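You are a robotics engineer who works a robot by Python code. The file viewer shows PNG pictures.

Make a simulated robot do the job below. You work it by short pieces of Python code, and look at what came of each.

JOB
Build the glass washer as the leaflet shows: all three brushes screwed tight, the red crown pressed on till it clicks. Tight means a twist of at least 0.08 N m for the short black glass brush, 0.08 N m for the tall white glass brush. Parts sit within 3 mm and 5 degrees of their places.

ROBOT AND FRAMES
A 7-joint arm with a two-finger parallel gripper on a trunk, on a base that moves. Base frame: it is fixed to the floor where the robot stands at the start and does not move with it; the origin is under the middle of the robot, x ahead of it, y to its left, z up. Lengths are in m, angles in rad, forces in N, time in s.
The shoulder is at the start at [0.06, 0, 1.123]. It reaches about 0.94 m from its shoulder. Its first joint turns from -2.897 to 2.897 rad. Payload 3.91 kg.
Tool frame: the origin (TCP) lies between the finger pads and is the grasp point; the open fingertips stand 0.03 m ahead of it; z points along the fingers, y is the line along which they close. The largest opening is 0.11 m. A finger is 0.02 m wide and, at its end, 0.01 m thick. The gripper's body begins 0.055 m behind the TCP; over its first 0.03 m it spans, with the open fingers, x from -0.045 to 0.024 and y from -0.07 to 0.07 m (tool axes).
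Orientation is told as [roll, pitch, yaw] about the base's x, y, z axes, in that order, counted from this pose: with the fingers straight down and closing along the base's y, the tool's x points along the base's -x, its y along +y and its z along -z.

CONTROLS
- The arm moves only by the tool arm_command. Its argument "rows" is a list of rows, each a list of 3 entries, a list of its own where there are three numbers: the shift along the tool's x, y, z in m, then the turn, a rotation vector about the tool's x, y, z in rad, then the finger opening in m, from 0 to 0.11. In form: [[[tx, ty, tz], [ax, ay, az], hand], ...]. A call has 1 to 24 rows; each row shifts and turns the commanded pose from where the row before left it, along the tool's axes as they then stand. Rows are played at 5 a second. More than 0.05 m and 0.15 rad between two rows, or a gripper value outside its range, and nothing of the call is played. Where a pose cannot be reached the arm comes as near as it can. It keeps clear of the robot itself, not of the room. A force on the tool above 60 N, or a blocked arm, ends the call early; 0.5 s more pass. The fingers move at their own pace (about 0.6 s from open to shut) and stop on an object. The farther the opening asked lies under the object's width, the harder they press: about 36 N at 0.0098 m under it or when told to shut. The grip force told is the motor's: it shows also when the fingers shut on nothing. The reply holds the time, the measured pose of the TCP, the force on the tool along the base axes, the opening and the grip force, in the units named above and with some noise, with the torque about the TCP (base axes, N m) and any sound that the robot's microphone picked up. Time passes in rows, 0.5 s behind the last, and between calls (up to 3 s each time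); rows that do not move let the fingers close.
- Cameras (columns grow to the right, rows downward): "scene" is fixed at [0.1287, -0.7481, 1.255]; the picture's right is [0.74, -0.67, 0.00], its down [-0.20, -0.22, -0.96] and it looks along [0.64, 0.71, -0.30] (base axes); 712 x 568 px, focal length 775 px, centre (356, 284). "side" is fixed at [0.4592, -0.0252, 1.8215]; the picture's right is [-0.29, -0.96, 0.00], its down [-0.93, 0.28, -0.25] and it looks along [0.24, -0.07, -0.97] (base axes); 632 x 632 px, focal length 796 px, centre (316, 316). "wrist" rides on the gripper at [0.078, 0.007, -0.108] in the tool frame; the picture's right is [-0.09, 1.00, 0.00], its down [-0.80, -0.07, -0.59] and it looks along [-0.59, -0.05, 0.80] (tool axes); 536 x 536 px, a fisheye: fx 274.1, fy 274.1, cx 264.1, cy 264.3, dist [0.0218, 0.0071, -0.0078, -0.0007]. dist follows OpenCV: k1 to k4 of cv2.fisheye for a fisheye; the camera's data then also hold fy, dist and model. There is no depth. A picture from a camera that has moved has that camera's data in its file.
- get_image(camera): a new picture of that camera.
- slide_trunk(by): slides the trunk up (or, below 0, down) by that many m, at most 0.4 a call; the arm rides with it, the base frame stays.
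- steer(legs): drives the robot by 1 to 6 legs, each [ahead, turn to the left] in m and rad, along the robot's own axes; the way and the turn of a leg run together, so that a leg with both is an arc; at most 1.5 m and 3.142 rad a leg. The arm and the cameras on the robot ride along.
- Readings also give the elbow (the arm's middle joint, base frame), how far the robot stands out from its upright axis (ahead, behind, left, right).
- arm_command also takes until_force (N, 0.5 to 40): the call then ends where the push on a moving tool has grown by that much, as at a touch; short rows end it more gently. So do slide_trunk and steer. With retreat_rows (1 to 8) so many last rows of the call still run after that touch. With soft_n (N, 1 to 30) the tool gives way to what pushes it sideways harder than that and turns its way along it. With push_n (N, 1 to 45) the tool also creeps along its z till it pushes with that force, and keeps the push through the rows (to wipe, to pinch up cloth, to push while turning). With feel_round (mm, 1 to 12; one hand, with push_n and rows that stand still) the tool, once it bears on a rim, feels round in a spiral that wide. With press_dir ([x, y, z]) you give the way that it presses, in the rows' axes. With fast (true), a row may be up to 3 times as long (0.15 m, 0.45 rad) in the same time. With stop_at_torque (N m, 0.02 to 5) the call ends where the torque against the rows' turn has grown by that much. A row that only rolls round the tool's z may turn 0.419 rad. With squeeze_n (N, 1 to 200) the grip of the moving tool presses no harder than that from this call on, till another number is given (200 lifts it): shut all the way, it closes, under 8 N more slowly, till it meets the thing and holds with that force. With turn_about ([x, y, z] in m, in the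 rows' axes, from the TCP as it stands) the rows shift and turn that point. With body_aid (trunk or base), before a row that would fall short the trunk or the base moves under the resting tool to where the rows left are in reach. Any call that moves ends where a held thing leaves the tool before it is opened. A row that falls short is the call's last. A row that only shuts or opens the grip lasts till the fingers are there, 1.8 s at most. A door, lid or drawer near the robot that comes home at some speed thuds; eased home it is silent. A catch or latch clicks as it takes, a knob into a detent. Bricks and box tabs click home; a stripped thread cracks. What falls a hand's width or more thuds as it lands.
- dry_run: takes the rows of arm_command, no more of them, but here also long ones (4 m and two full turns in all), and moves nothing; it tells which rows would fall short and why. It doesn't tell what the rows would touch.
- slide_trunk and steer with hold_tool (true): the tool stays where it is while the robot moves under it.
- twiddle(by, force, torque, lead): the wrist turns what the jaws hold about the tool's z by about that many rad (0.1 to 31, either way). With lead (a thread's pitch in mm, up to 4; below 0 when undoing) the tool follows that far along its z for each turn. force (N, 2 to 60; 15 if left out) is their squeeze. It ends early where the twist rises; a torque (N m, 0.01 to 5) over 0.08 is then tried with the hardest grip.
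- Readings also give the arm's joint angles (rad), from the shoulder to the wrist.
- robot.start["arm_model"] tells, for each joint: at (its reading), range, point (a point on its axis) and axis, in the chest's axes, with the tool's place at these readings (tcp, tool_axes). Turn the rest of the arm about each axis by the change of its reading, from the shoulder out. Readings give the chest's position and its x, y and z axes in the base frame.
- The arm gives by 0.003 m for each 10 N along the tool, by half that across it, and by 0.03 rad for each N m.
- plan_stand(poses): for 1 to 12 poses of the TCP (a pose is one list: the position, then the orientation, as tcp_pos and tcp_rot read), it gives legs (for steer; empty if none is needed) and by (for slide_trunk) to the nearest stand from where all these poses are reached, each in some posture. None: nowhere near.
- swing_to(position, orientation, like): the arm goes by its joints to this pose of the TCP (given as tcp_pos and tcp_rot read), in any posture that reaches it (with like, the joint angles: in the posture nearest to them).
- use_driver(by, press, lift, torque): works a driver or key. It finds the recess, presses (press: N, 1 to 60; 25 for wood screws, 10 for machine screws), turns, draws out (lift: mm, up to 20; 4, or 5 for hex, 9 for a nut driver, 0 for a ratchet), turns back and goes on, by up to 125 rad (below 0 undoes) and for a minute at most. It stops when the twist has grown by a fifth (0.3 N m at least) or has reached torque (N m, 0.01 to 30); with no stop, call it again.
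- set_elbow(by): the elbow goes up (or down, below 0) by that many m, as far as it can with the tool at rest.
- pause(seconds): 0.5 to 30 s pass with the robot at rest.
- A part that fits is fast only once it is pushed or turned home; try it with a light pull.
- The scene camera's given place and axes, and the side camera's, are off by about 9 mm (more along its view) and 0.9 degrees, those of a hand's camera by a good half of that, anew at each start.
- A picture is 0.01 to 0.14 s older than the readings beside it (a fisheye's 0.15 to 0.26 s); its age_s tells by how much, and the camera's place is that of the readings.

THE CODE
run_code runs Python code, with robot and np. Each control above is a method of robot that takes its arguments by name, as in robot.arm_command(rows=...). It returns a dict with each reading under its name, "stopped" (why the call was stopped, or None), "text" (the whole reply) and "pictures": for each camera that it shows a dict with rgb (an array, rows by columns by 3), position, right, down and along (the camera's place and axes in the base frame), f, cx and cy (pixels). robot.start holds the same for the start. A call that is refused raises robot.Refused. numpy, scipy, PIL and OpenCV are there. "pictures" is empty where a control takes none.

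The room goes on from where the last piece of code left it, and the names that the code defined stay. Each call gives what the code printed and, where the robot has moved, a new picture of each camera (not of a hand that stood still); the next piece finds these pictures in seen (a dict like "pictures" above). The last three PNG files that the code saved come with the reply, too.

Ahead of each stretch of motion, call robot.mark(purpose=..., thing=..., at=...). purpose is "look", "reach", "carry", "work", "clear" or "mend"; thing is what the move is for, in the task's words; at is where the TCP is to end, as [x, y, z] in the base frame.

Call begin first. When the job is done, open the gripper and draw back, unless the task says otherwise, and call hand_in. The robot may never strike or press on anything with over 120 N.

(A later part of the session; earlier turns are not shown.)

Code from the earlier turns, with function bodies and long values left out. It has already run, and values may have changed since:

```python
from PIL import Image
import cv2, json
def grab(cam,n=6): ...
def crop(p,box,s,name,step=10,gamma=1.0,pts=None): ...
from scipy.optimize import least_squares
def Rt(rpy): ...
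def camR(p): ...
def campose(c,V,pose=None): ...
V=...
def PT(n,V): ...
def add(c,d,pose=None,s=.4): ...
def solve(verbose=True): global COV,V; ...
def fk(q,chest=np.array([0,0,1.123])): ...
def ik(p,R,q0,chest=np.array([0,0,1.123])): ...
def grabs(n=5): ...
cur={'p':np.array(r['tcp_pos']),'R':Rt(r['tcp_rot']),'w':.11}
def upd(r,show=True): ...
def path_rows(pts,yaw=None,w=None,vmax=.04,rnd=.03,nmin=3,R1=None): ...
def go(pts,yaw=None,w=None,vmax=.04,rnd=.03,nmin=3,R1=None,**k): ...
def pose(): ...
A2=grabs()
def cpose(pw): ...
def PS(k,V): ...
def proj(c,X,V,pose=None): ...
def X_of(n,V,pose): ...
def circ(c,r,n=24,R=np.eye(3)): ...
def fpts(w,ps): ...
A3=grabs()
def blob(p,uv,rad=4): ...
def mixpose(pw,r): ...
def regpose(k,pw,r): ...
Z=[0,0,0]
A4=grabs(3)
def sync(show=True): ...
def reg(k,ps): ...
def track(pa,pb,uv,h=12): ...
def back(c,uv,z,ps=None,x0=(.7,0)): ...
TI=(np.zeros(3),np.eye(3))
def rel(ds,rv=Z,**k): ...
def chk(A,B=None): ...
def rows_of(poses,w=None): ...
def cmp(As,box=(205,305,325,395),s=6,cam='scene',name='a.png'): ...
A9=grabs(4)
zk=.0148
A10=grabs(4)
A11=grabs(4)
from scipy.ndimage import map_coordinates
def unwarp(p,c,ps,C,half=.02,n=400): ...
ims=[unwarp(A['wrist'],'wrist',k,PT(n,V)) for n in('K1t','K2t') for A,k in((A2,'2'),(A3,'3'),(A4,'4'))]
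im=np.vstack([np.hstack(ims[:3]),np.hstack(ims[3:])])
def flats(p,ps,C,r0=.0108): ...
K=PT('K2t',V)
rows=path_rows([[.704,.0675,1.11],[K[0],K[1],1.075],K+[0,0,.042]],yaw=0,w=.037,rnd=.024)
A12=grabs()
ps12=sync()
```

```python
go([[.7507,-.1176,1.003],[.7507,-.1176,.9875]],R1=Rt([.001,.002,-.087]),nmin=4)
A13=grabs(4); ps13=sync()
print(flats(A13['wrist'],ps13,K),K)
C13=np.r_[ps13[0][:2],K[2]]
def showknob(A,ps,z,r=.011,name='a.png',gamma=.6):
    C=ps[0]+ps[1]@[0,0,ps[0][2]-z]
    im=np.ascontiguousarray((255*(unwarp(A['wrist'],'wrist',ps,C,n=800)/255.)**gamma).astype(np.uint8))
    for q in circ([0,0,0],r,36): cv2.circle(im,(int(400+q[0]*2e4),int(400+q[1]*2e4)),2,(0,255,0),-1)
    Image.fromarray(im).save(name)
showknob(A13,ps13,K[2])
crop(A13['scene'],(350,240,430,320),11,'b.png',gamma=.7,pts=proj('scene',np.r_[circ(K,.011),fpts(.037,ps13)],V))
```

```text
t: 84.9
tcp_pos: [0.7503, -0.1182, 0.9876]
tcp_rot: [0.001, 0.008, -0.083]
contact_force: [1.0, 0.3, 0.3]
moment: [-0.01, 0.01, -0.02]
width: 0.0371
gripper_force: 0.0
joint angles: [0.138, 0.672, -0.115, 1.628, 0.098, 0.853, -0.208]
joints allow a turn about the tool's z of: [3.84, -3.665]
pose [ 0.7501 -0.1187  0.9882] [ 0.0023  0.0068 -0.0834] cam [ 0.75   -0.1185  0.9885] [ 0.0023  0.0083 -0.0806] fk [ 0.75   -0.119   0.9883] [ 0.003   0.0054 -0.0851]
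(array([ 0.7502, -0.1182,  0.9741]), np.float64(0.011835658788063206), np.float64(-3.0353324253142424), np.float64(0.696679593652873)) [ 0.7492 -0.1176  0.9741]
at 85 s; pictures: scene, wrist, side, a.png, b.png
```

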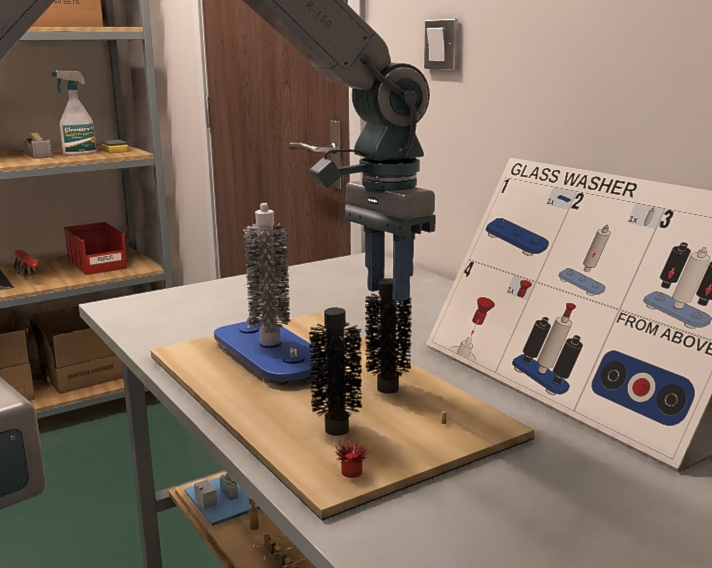

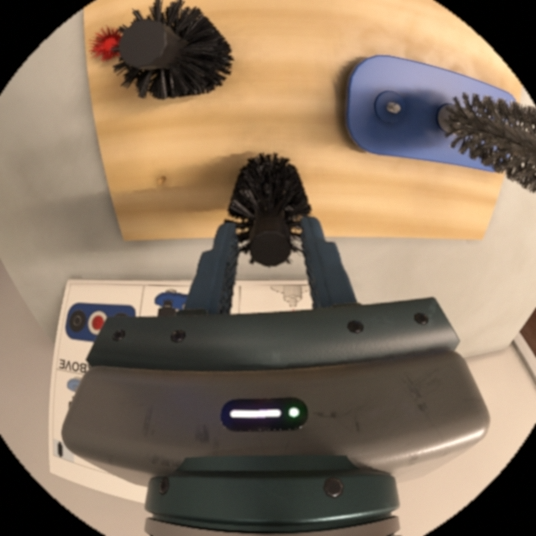

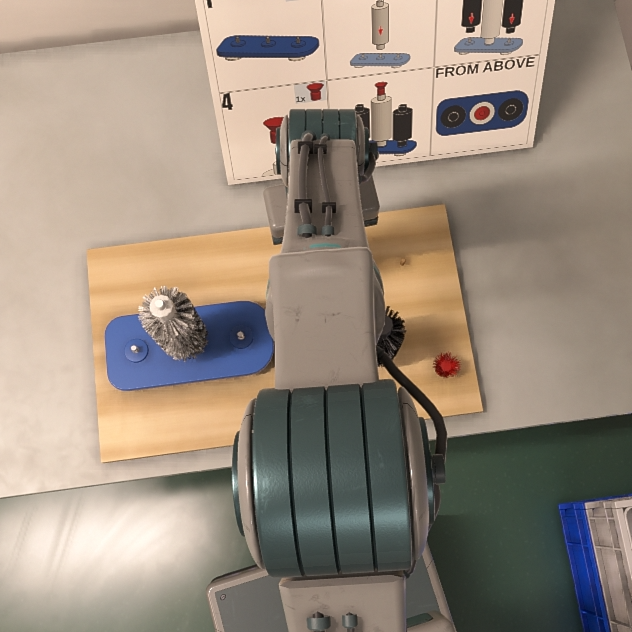

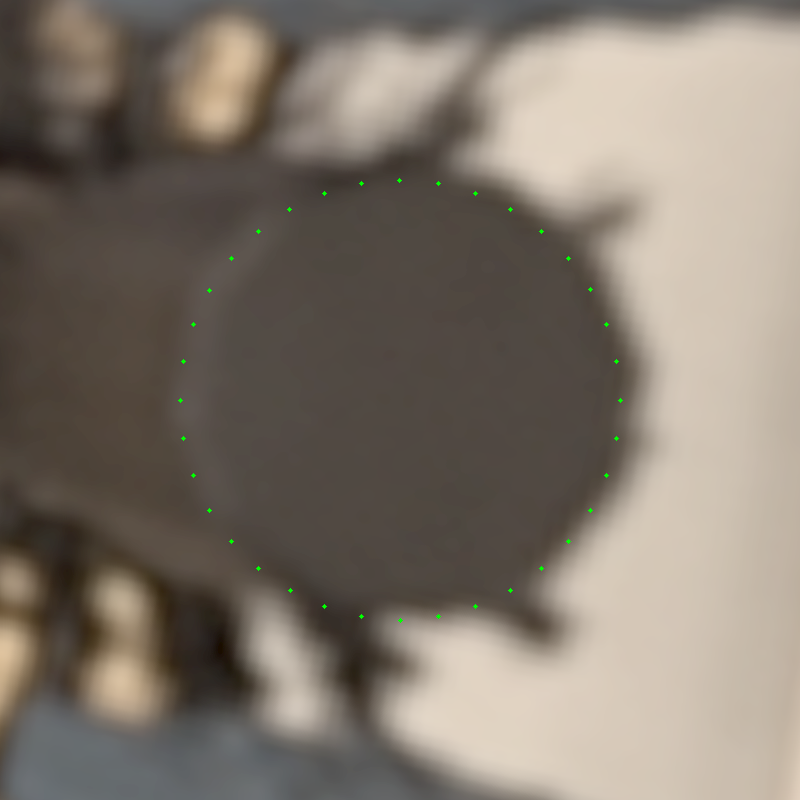

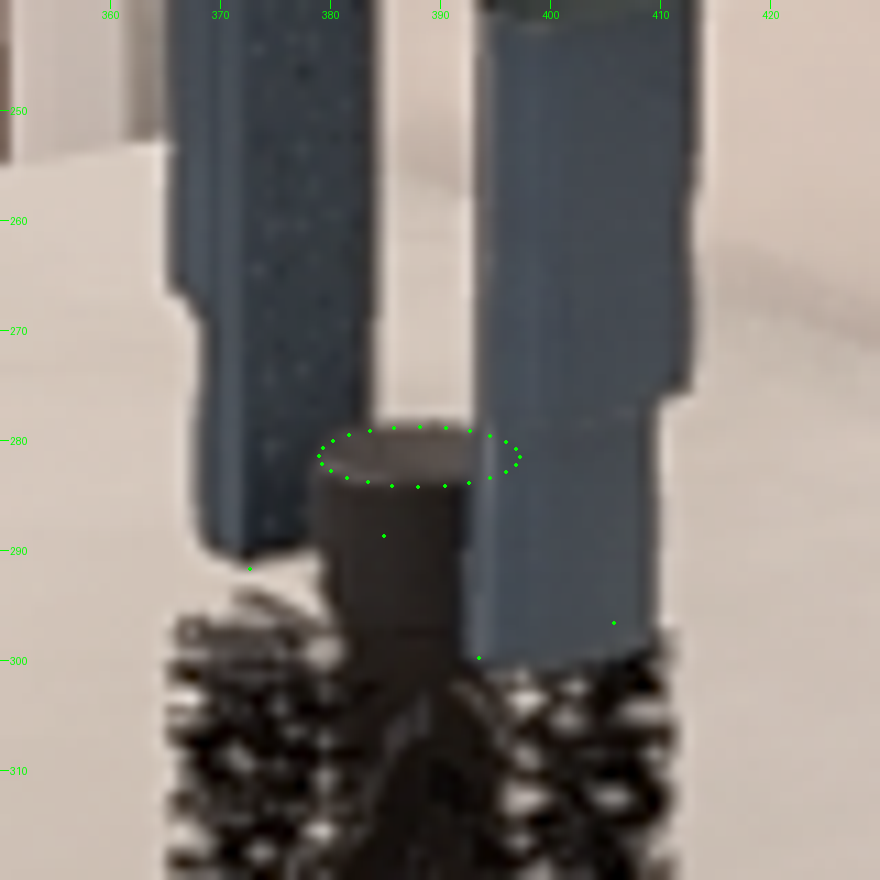

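```python
r=upd(robot.arm_command(rows=[[Z,Z,0.0]],squeeze_n=30)); cur['w']=0.0
A14=grabs(3); ps14=sync()
showknob(A14,ps14,K[2],name='c.png')
assert .018<r['width']<.026
footK=ps14[1].T@(np.array([.7502,-.1181,V['zb'][0]])-ps14[0]); print('foot',footK)
R1=Rt([0.001,0.004,-.087]); T1=PT('S1',V)-R1@footK; print(T1)
robot.mark(purpose="carry",thing="short black glass brush",at=(T1-[0,0,.008]).tolist())
go([np.r_[ps14[0][:2],1.048],[.786,.03,1.048],[.778,.137,1.048],np.r_[T1[:2],1.045],T1+[0,0,.005]],R1=R1,rnd=.03,vmax=.032)
A15=grabs(); ps15=sync(); F=ps15[0]+ps15[1]@footK; print(F,PT('S1',V))
crop(A15['scene'],(225,295,280,345),16,'b.png',gamma=.7,pts=proj('scene',np.r_[circ(F,.0137),[PT('S1',V)]],V))
X=np.array([PT(n,V) for n in['K1t','cnr','cfr','cnl','cfl','S3','S1']])
crop(A15['wrist'],(100,20,380,290),4,'a.png',gamma=.7,pts=proj('wrist',X,V,ps15))
```

```text
t: 85.8
tcp_pos: [0.7503, -0.1183, 0.9875]
tcp_rot: [0.001, 0.008, -0.083]
contact_force: [-0.2, -0.6, 0.8]
mean force: [0.05, 0.12, 0.19]
moment: [-0.02, 0.01, 0.0]
width: 0.0228
gripper_force: 28.2
joint angles: [0.136, 0.672, -0.115, 1.628, 0.096, 0.853, -0.208]
joints allow a turn about the tool's z of: [3.84, -3.665]
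pose [ 0.7501 -0.1184  0.9881] [ 0.0015  0.007  -0.0818] cam [ 0.75   -0.1186  0.9885] [ 0.002   0.0088 -0.0807] fk [ 0.7501 -0.1183  0.9883] [ 0.0015  0.0057 -0.0818]
foot [-0.0011  0.      0.1564]
[0.7128 0.1318 1.0257]
t: 89.7
tcp_pos: [0.7127, 0.1321, 1.0306]
tcp_rot: [0.006, 0.002, -0.093]
contact_force: [0.1, -0.1, -0.7]
moment: [0.0, 0.0, 0.0]
width: 0.0229
gripper_force: 28.2
joint angles: [-0.312, 0.534, -0.077, 1.737, 0.058, 0.873, 0.3]
joints allow a turn about the tool's z of: [3.491, -4.189]
pose [0.713  0.1318 1.0299] [ 0.005   0.0022 -0.0916] cam [0.7133 0.1322 1.0296] [ 0.0042  0.0028 -0.09  ] fk [0.713  0.1314 1.0296] [ 0.0048  0.002  -0.0916]
[0.7139 0.1325 0.8735] [0.7133 0.132  0.8693]
at 90 s; pictures: scene, wrist, side, c.png, b.png, a.png
```

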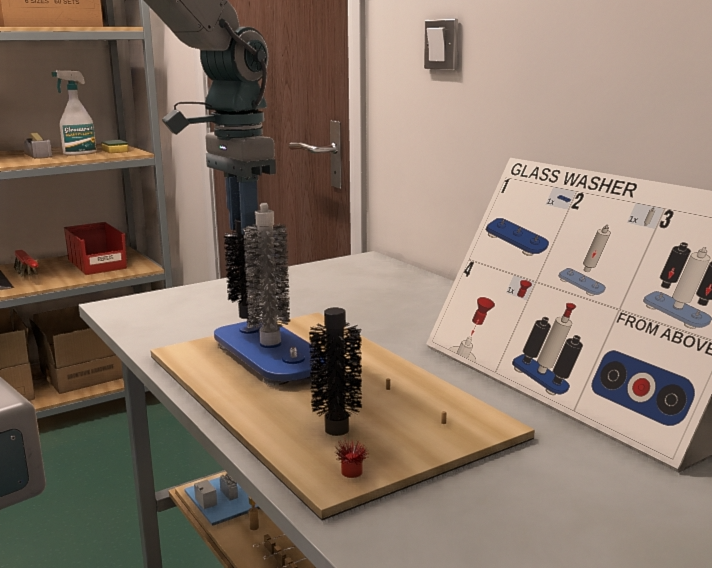

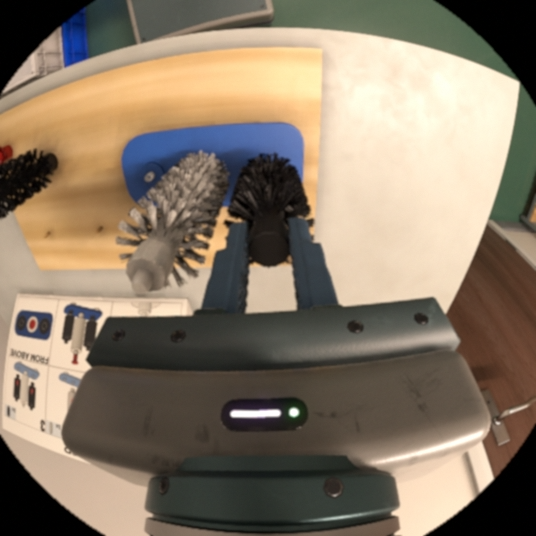

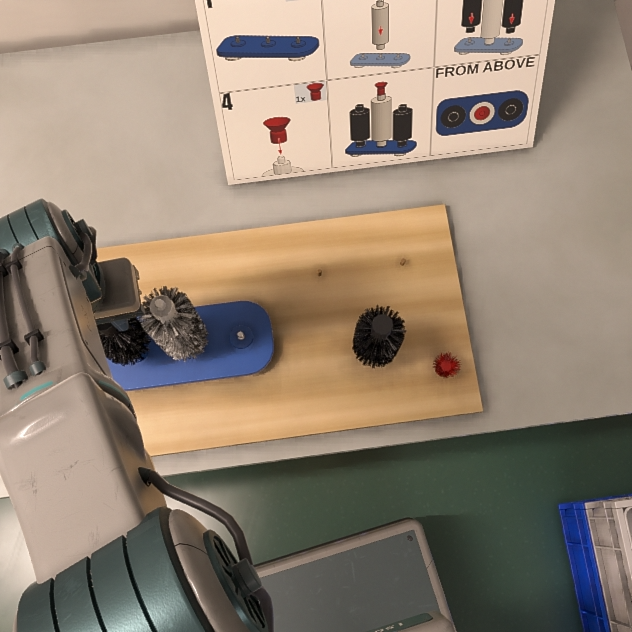

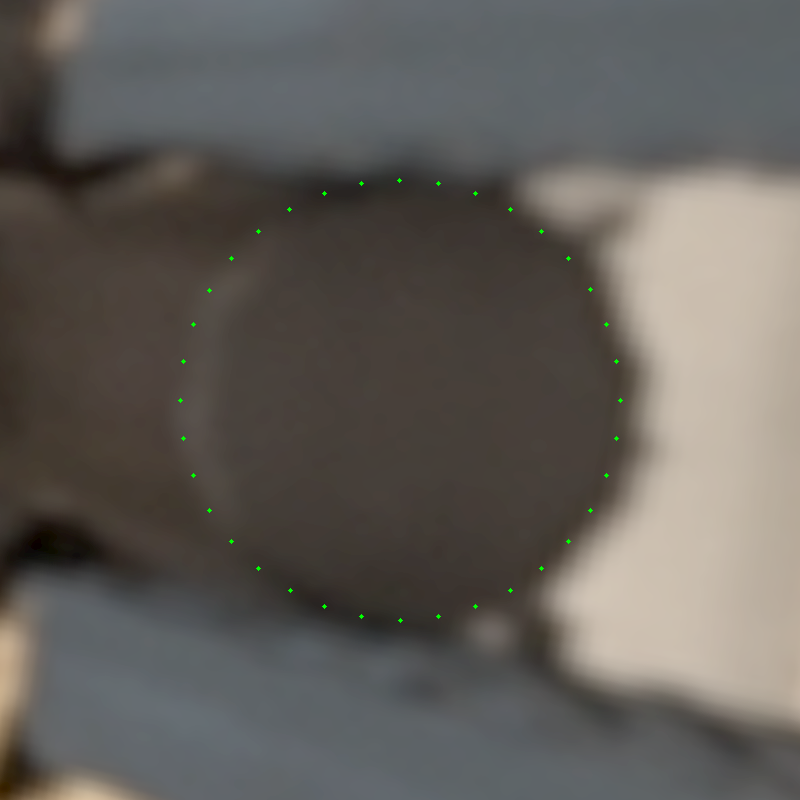

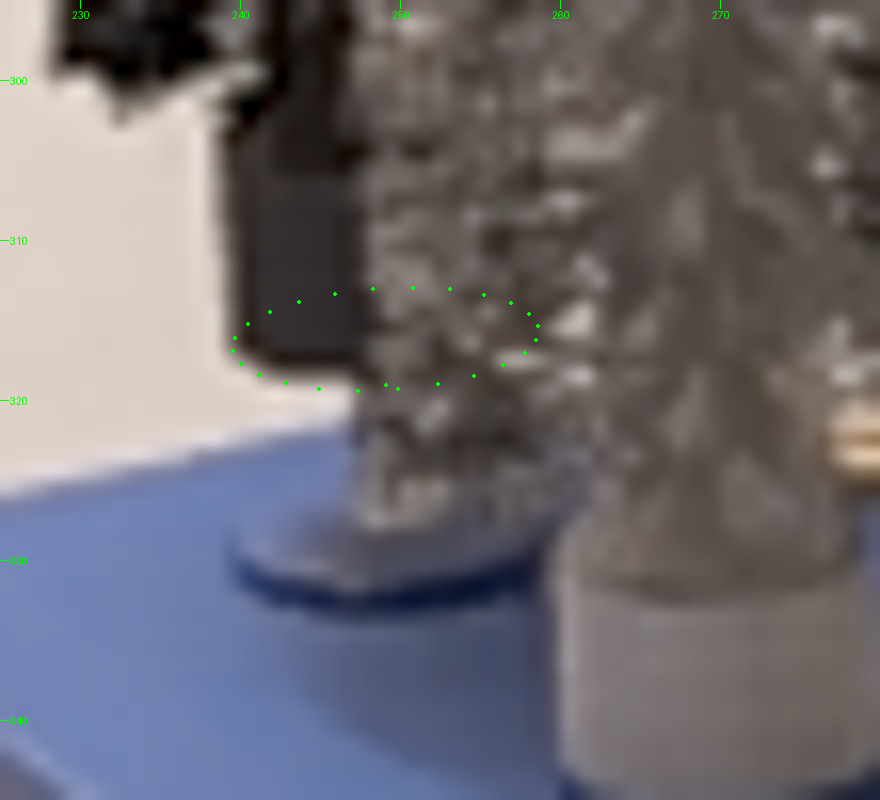

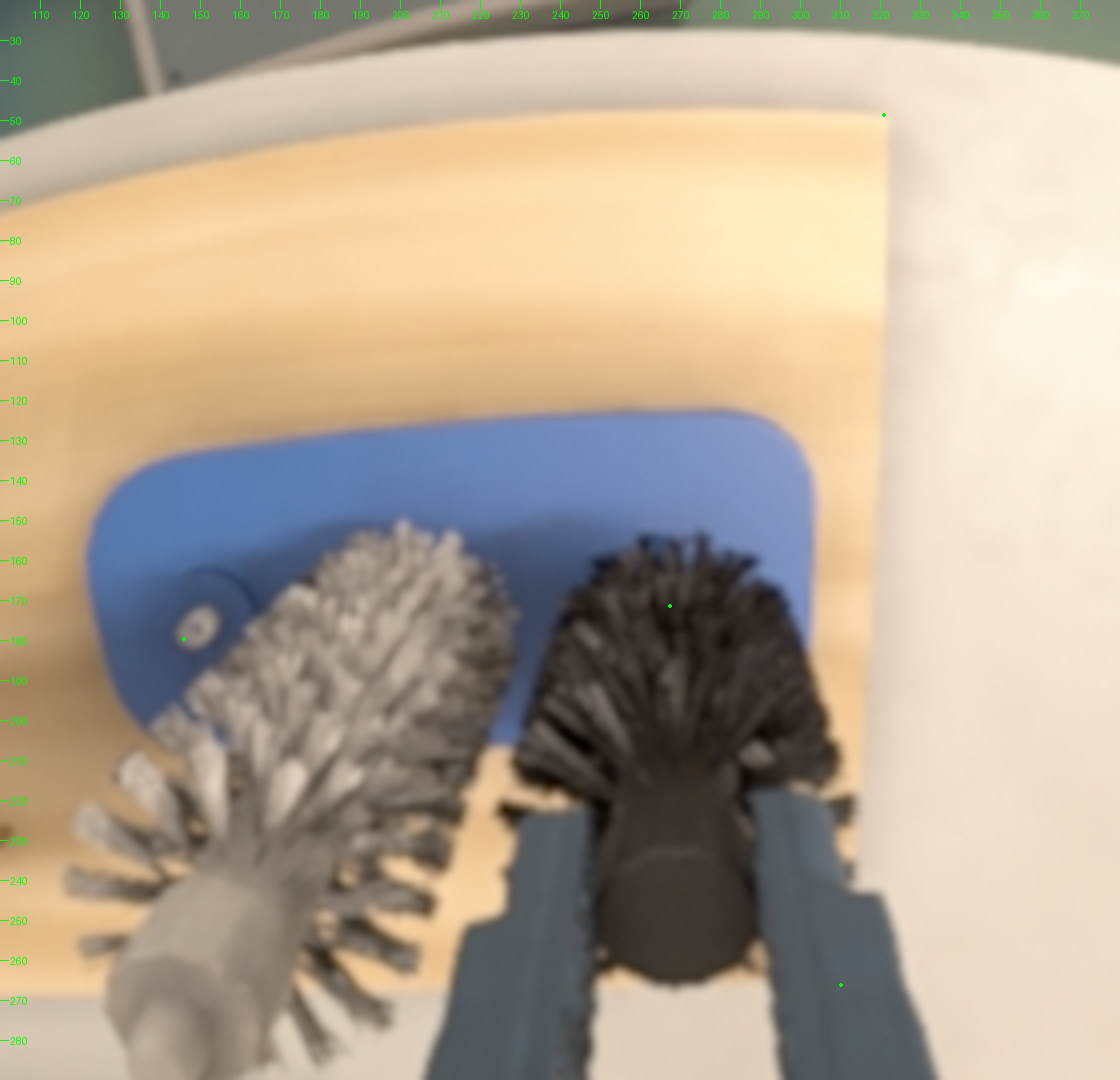

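```python
rel([[-.0006,0,-.002]]+[[0,0,-.002]]*8,until_force=4)
A16=grabs(3); ps16=sync(); F=ps16[0]+ps16[1]@footK; print(F,PT('S1',V)); chk(A16)
crop(A16['scene'],(225,295,280,345),16,'b.png',gamma=.7,pts=proj('scene',np.r_[circ(F,.0137),[PT('S1',V)]],V))
```

```text
t: 92.2
tcp_pos: [0.7124, 0.1331, 1.017]
tcp_rot: [0.002, 0.002, -0.089]
contact_force: [-0.1, -0.4, 0.3]
moment: [-0.07, 0.07, 0.01]
width: 0.0229
gripper_force: 28.1
joint angles: [-0.312, 0.553, -0.077, 1.745, 0.058, 0.846, 0.302]
joints allow a turn about the tool's z of: [3.491, -4.189]
stopped in row 9: the force on the tool changed by as much as was asked; the commanded pose now lies on the row's line, as far along as the tool got
pose [0.7133 0.1321 1.0172] [ 0.0022  0.0017 -0.0919] cam [0.7138 0.133  1.017 ] [ 0.0016  0.0026 -0.0906] fk [0.7135 0.1311 1.0175] [ 0.0027  0.0012 -0.094 ]
[0.7142 0.1323 0.8608] [0.7133 0.132  0.8693]
scene [array([-0.7462,  0.1029]), array([-0.2887, -0.1123]), array([-0.0342, -0.0432]), array([-0.4047, -0.2902]), array([-0.0581,  0.1317]), array([ -0.0472, 106.8065])]
side [array([-0.0604,  0.3327]), array([ 70.3695, -16.2834]), array([-1.5992,  0.9163]), array([0.2829, 0.1523]), array([ 8.1318, 44.7312])]
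at 92 s; pictures: scene, wrist, side, b.png
```

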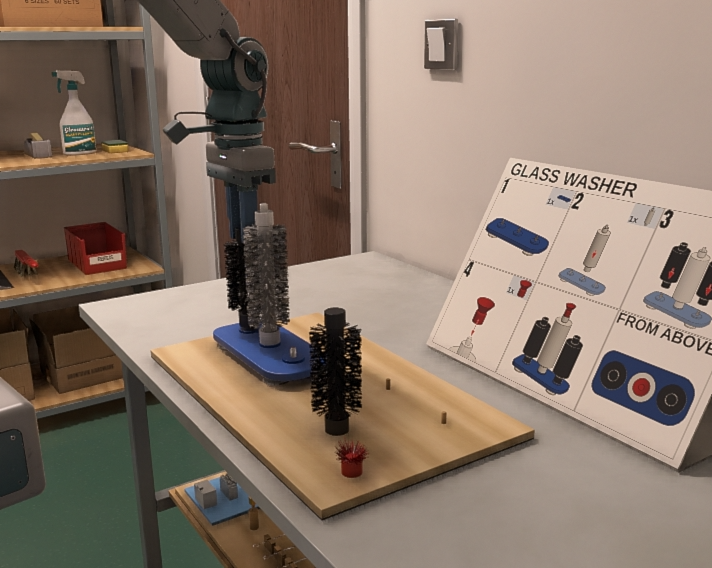

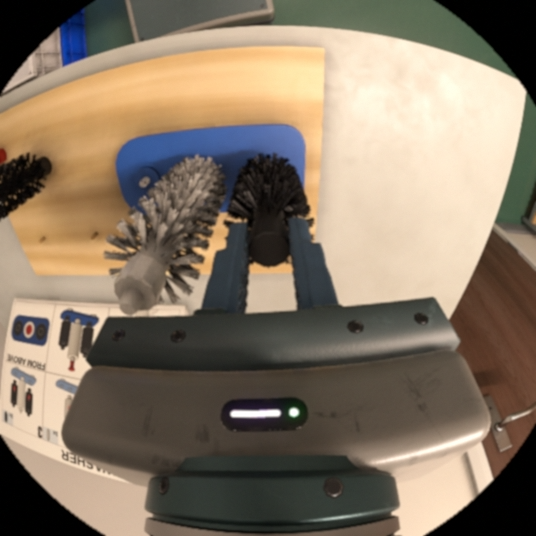

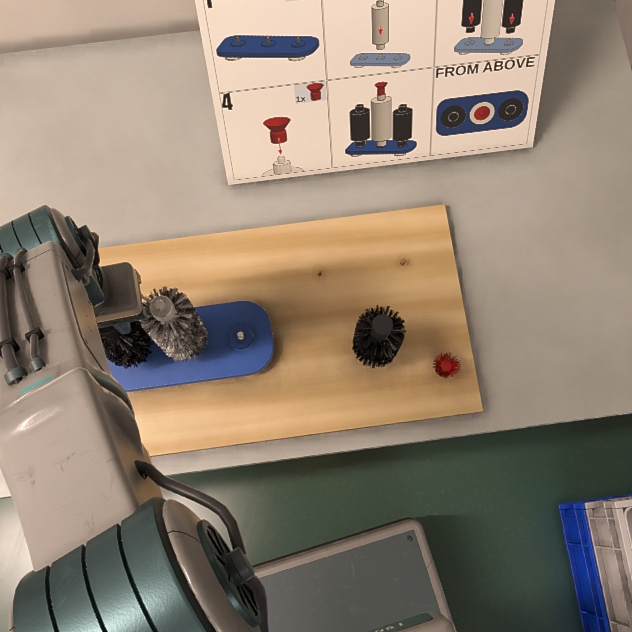

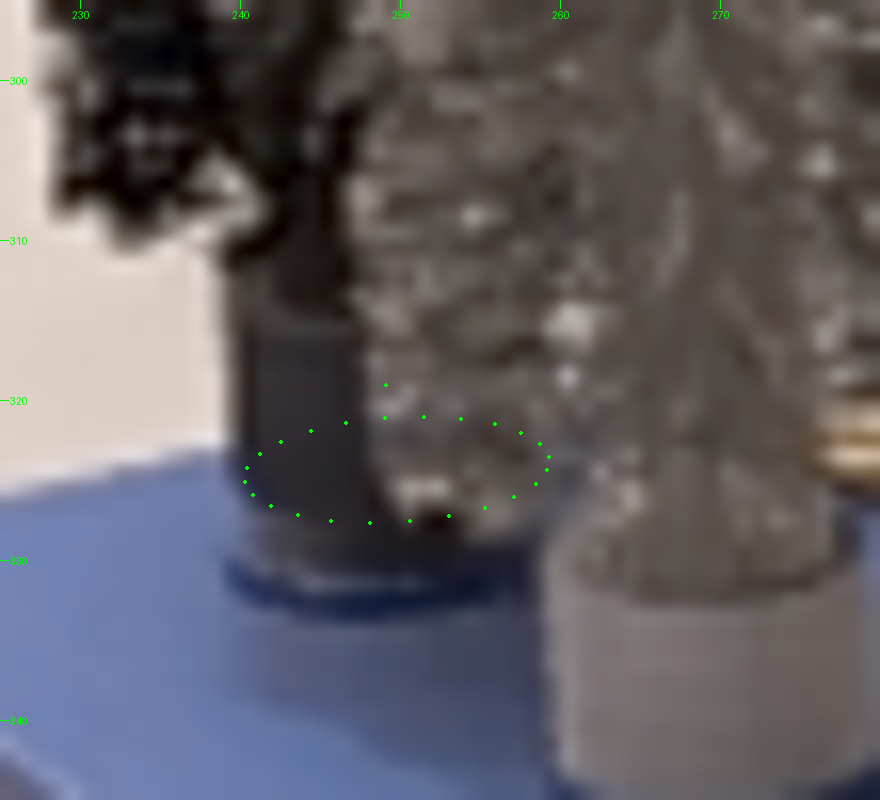

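```python
robot.mark(purpose="work",thing="short black glass brush",at=[.7133,.1321,1.012])
upd(robot.twiddle(by=30,force=15,torque=.13,lead=1.25))
A17=grabs(4); ps17=sync(); chk(A17)
showknob(A17,ps17,PT('B1',V)[2]+V['h'][0],name='c.png')
cmp([A16,A17],(205,190,315,390),6)
crop(A17['scene'],(225,295,280,345),16,'b.png',gamma=.7)
```

```text
t: 148.8
tcp_pos: [0.715, 0.1334, 1.0117]
tcp_rot: [-0.002, 0.015, -2.185]
contact_force: [0.2, 0.6, -0.5]
mean force: [0.24, -0.33, 0.0]
moment: [-0.02, 0.03, -0.01]
width: 0.0361
gripper_force: 0.1
joint angles: [-0.635, 0.614, -0.52, 1.754, 0.398, 0.869, 2.122]
fingers rolled: 24.487
strokes: 10
stopped: the twist at the wrist rose to the torque asked for
pose [0.7141 0.1321 1.0122] [-0.0013  0.0143 -2.186 ] cam [0.7128 0.1319 1.0125] [-0.0016  0.0143 -2.1855] fk [0.7142 0.1315 1.0123] [-0.0008  0.0139 -2.1869]
scene [array([-0.6938,  0.0851]), array([-0.1603, -0.1233]), array([-0.0071, -0.0309]), array([-0.2703, -0.2151]), array([-0.0364,  0.124 ]), array([  0.2247, 104.3639])]
side [array([-0.0189,  0.3331]), array([ 77.3665, -31.7462]), array([-1.8802,  1.0934]), array([0.16  , 0.1194]), array([ 8.6615, 47.2845])]
at 149 s; pictures: scene, wrist, side, c.png, a.png, b.png
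```

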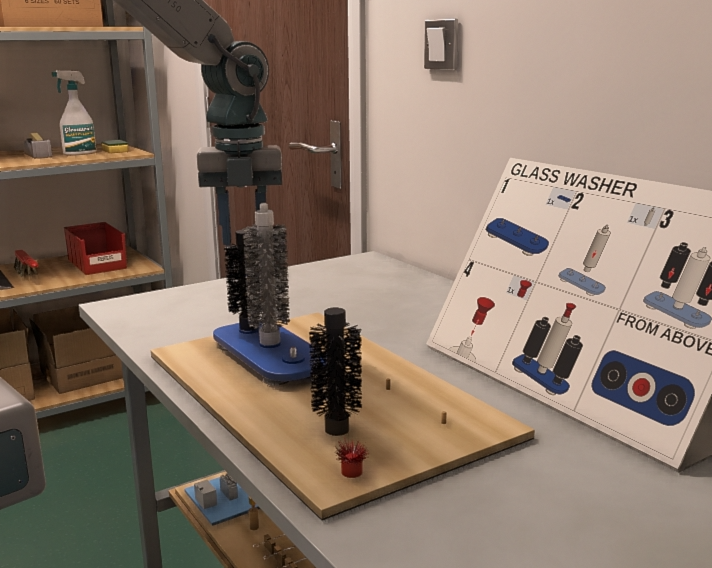

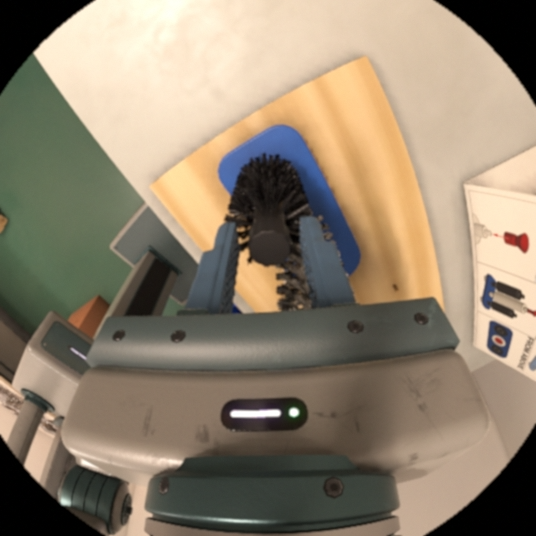

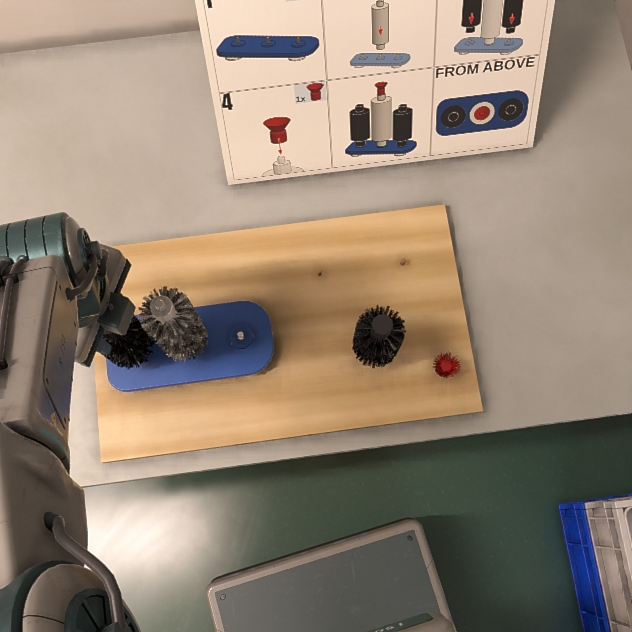

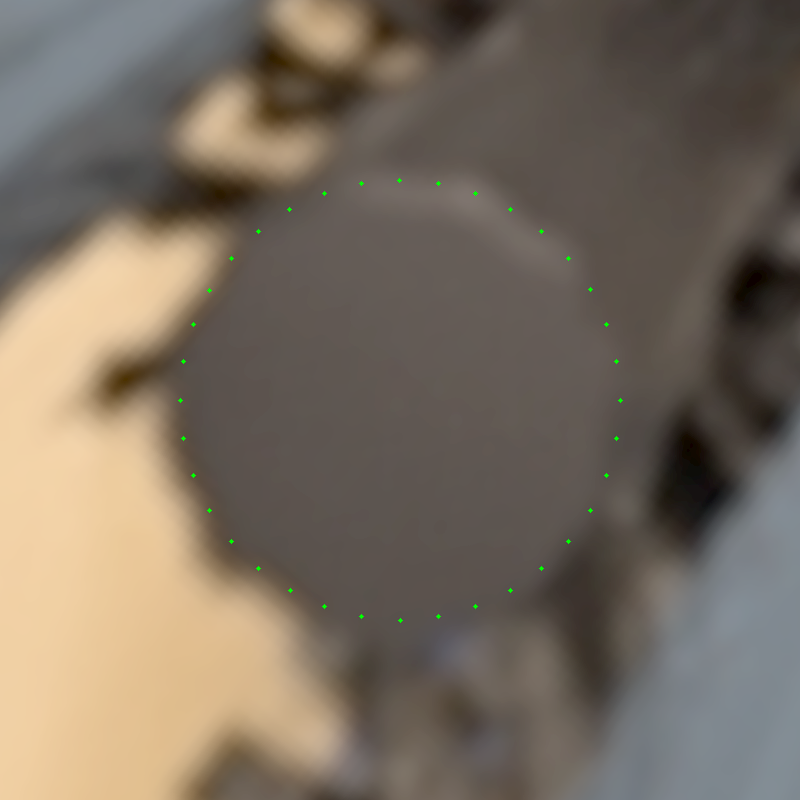

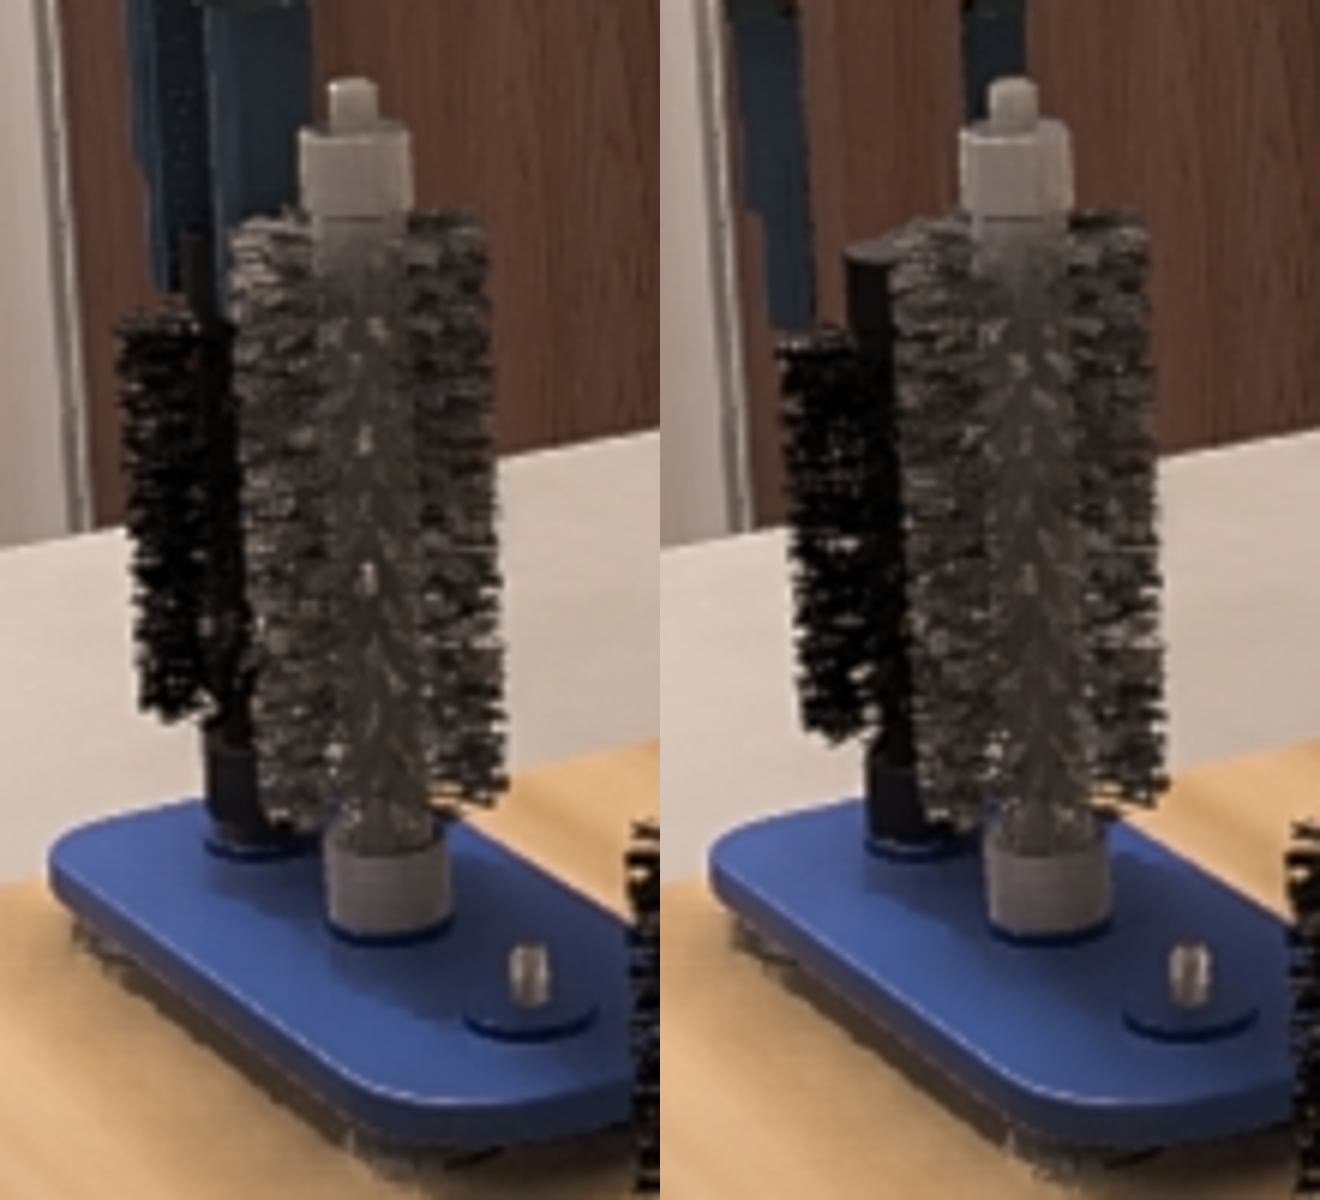

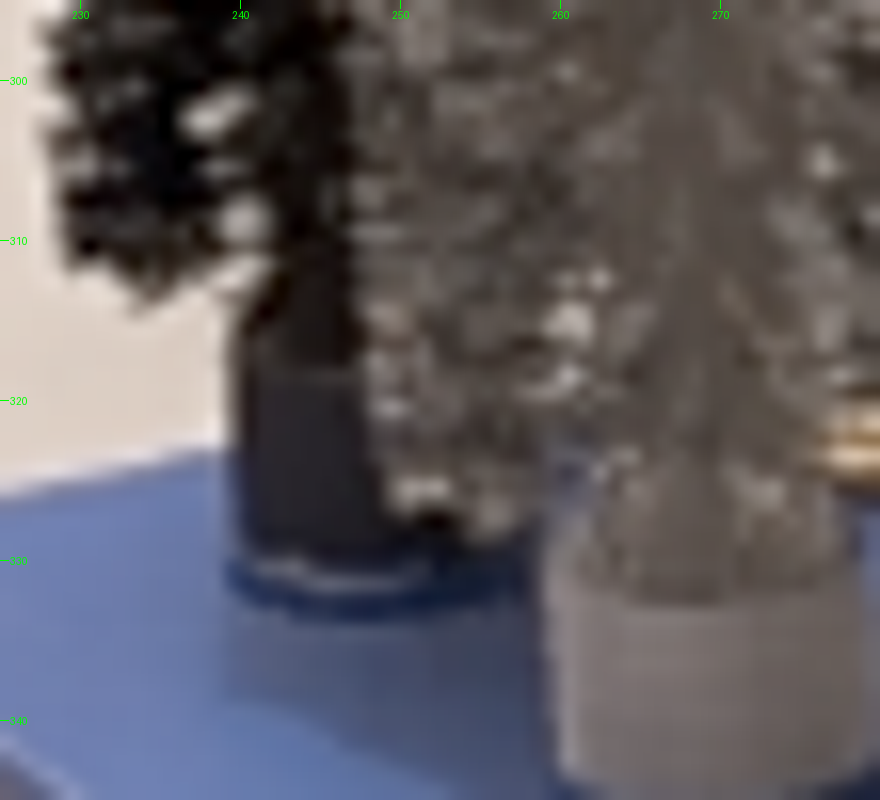

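```python
cur['w']=.037; cur['R']=Rt([-.001,.008,-2.186])
K=PT('K1t',V)
robot.mark(purpose="reach",thing="second short black glass brush",at=(K+[0,0,.014]).tolist())
go([[.714,.1325,1.115],[.675,-.01,1.11],[K[0],K[1],1.07],K+[0,0,.042]],yaw=-.15,w=.037,rnd=.024)
A18=grabs(); ps18=sync()
print(flats(A18['wrist'],ps18,K),K)
showknob(A18,ps18,K[2])
crop(A18['scene'],(295,255,375,335),11,'b.png',gamma=.7,pts=proj('scene',np.r_[circ(K,.011),fpts(.037,ps18)],V))
crop(A18['side'],(80,270,290,400),7,'c.png',gamma=.8,pts=proj('side',np.r_[[PT('S3',V),PT('B2',V)+[0,0,V['h'][2]]],circ(PT('B1',V)+[0,0,V['h'][0]],.011),circ(PT('B2',V)+[0,0,V['h'][1]],.0113),circ(PT('B3',V),.0145)],V))
```

```text
t: 153.6
tcp_pos: [0.6326, -0.152, 1.0139]
tcp_rot: [0.011, -0.001, -0.151]
contact_force: [-1.1, 0.1, 1.0]
moment: [-0.01, -0.02, 0.01]
width: 0.0361
gripper_force: 0.1
joint angles: [0.141, 0.424, -0.26, 2.002, 0.176, 0.735, -0.356]
joints allow a turn about the tool's z of: [4.189, -3.84]
pose [ 0.6327 -0.1534  1.0144] [ 0.0109 -0.0025 -0.1527] cam [ 0.6324 -0.1541  1.0148] [ 0.0103 -0.0018 -0.152 ] fk [ 0.633  -0.1537  1.0144] [ 0.0112 -0.0036 -0.1539]
(array([ 0.6326, -0.1537,  0.9741]), np.float64(0.011580261160439954), np.float64(2.1877454752367567), np.float64(1.7391081926553902)) [ 0.6326 -0.1547  0.9741]
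at 154 s; pictures: scene, wrist, side, a.png, b.png, c.png
```

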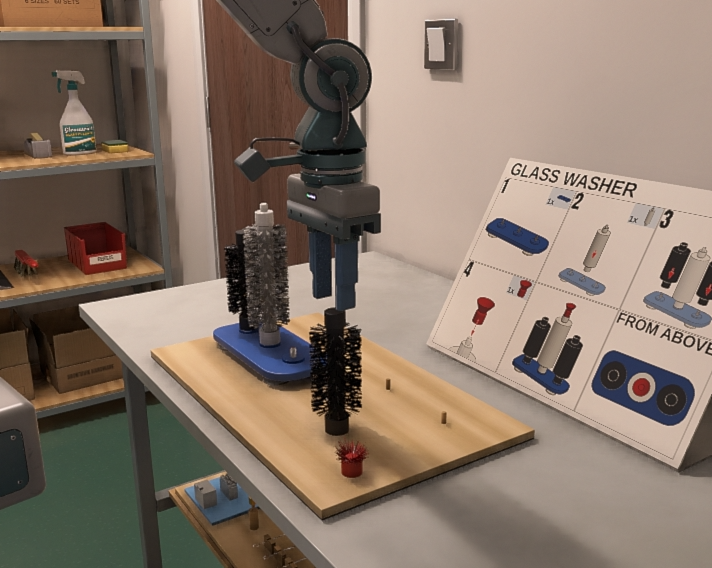

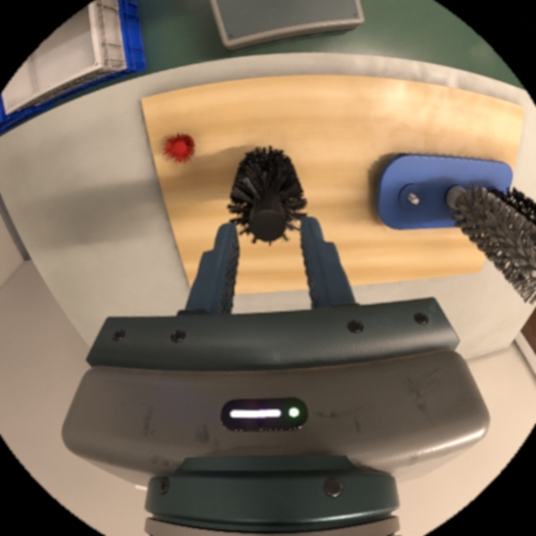

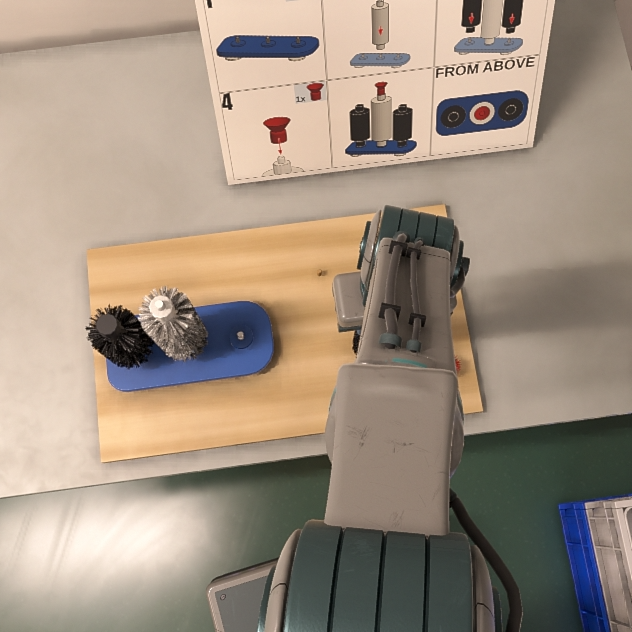

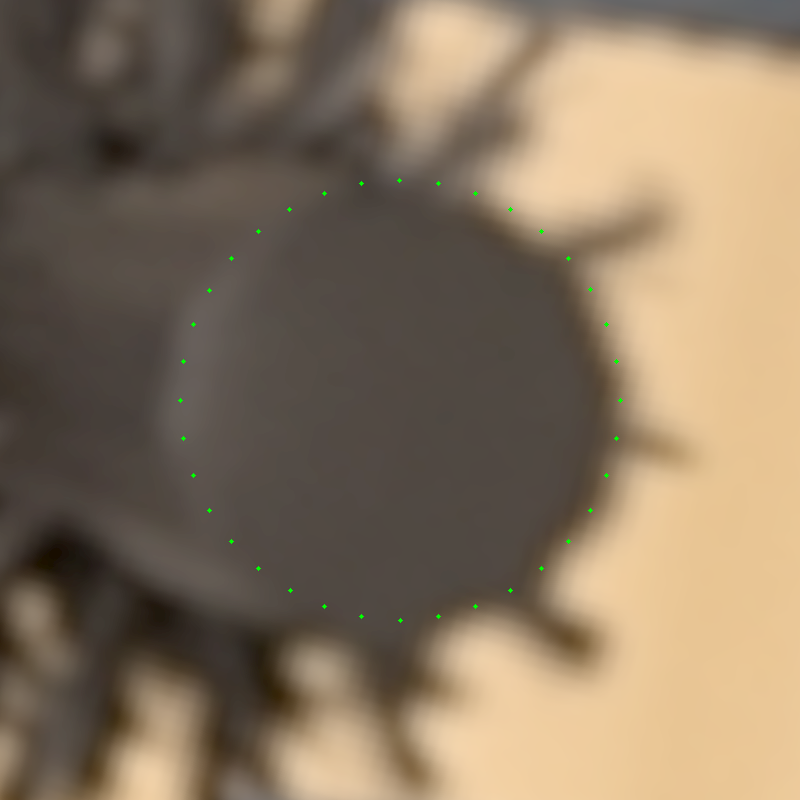

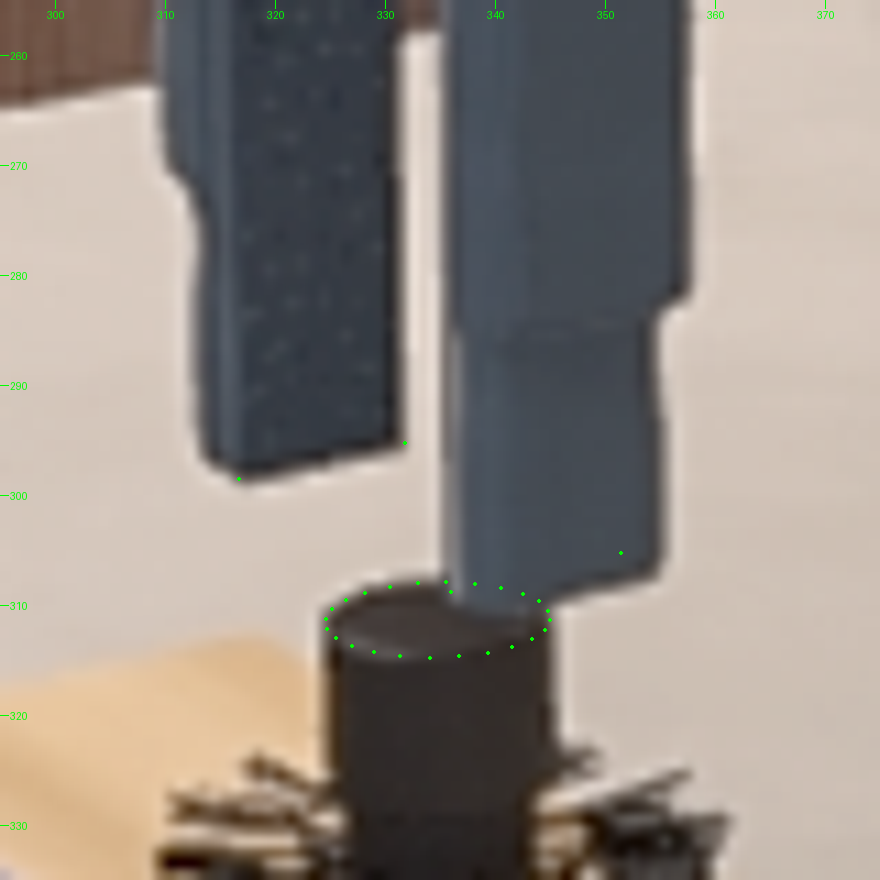

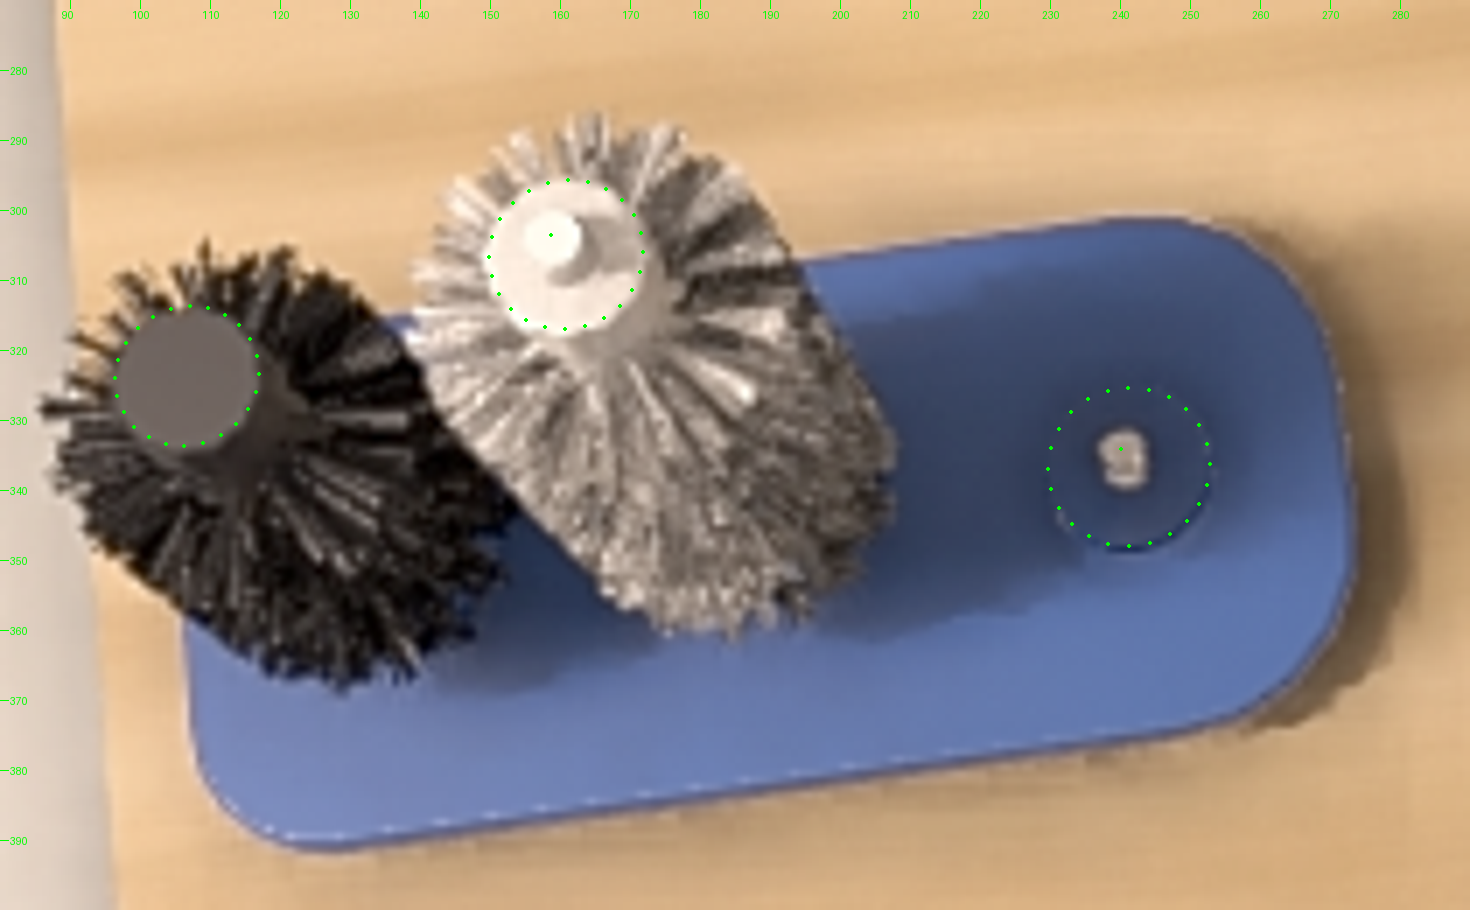

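```python
go([[.6324,-.1537,1.003],[.6324,-.1537,.9877]],R1=Rt([.002,0,-.155]),nmin=4)
A19=grabs(4); ps19=sync()
print(flats(A19['wrist'],ps19,K),K)
showknob(A19,ps19,K[2])
```

```text
t: 154.9
tcp_pos: [0.6322, -0.1542, 0.9879]
tcp_rot: [0.003, 0.001, -0.154]
contact_force: [-0.4, 0.8, 0.1]
moment: [0.01, 0.01, 0.01]
width: 0.0361
gripper_force: 0.0
joint angles: [0.15, 0.476, -0.25, 2.018, 0.187, 0.672, -0.367]
joints allow a turn about the tool's z of: [4.189, -3.84]
pose [ 0.6322 -0.1545  0.9877] [ 0.0028  0.0021 -0.1533] cam [ 0.6329 -0.1536  0.9886] [ 0.0024  0.0024 -0.1522] fk [ 0.6319 -0.1551  0.9872] [ 0.003   0.0025 -0.1535]
(array([ 0.6334, -0.1541,  0.9741]), np.float64(0.011756133931544833), np.float64(2.5115850714280574), np.float64(1.5466915057290016)) [ 0.6326 -0.1547  0.9741]
at 155 s; pictures: scene, wrist, side, a.png
```

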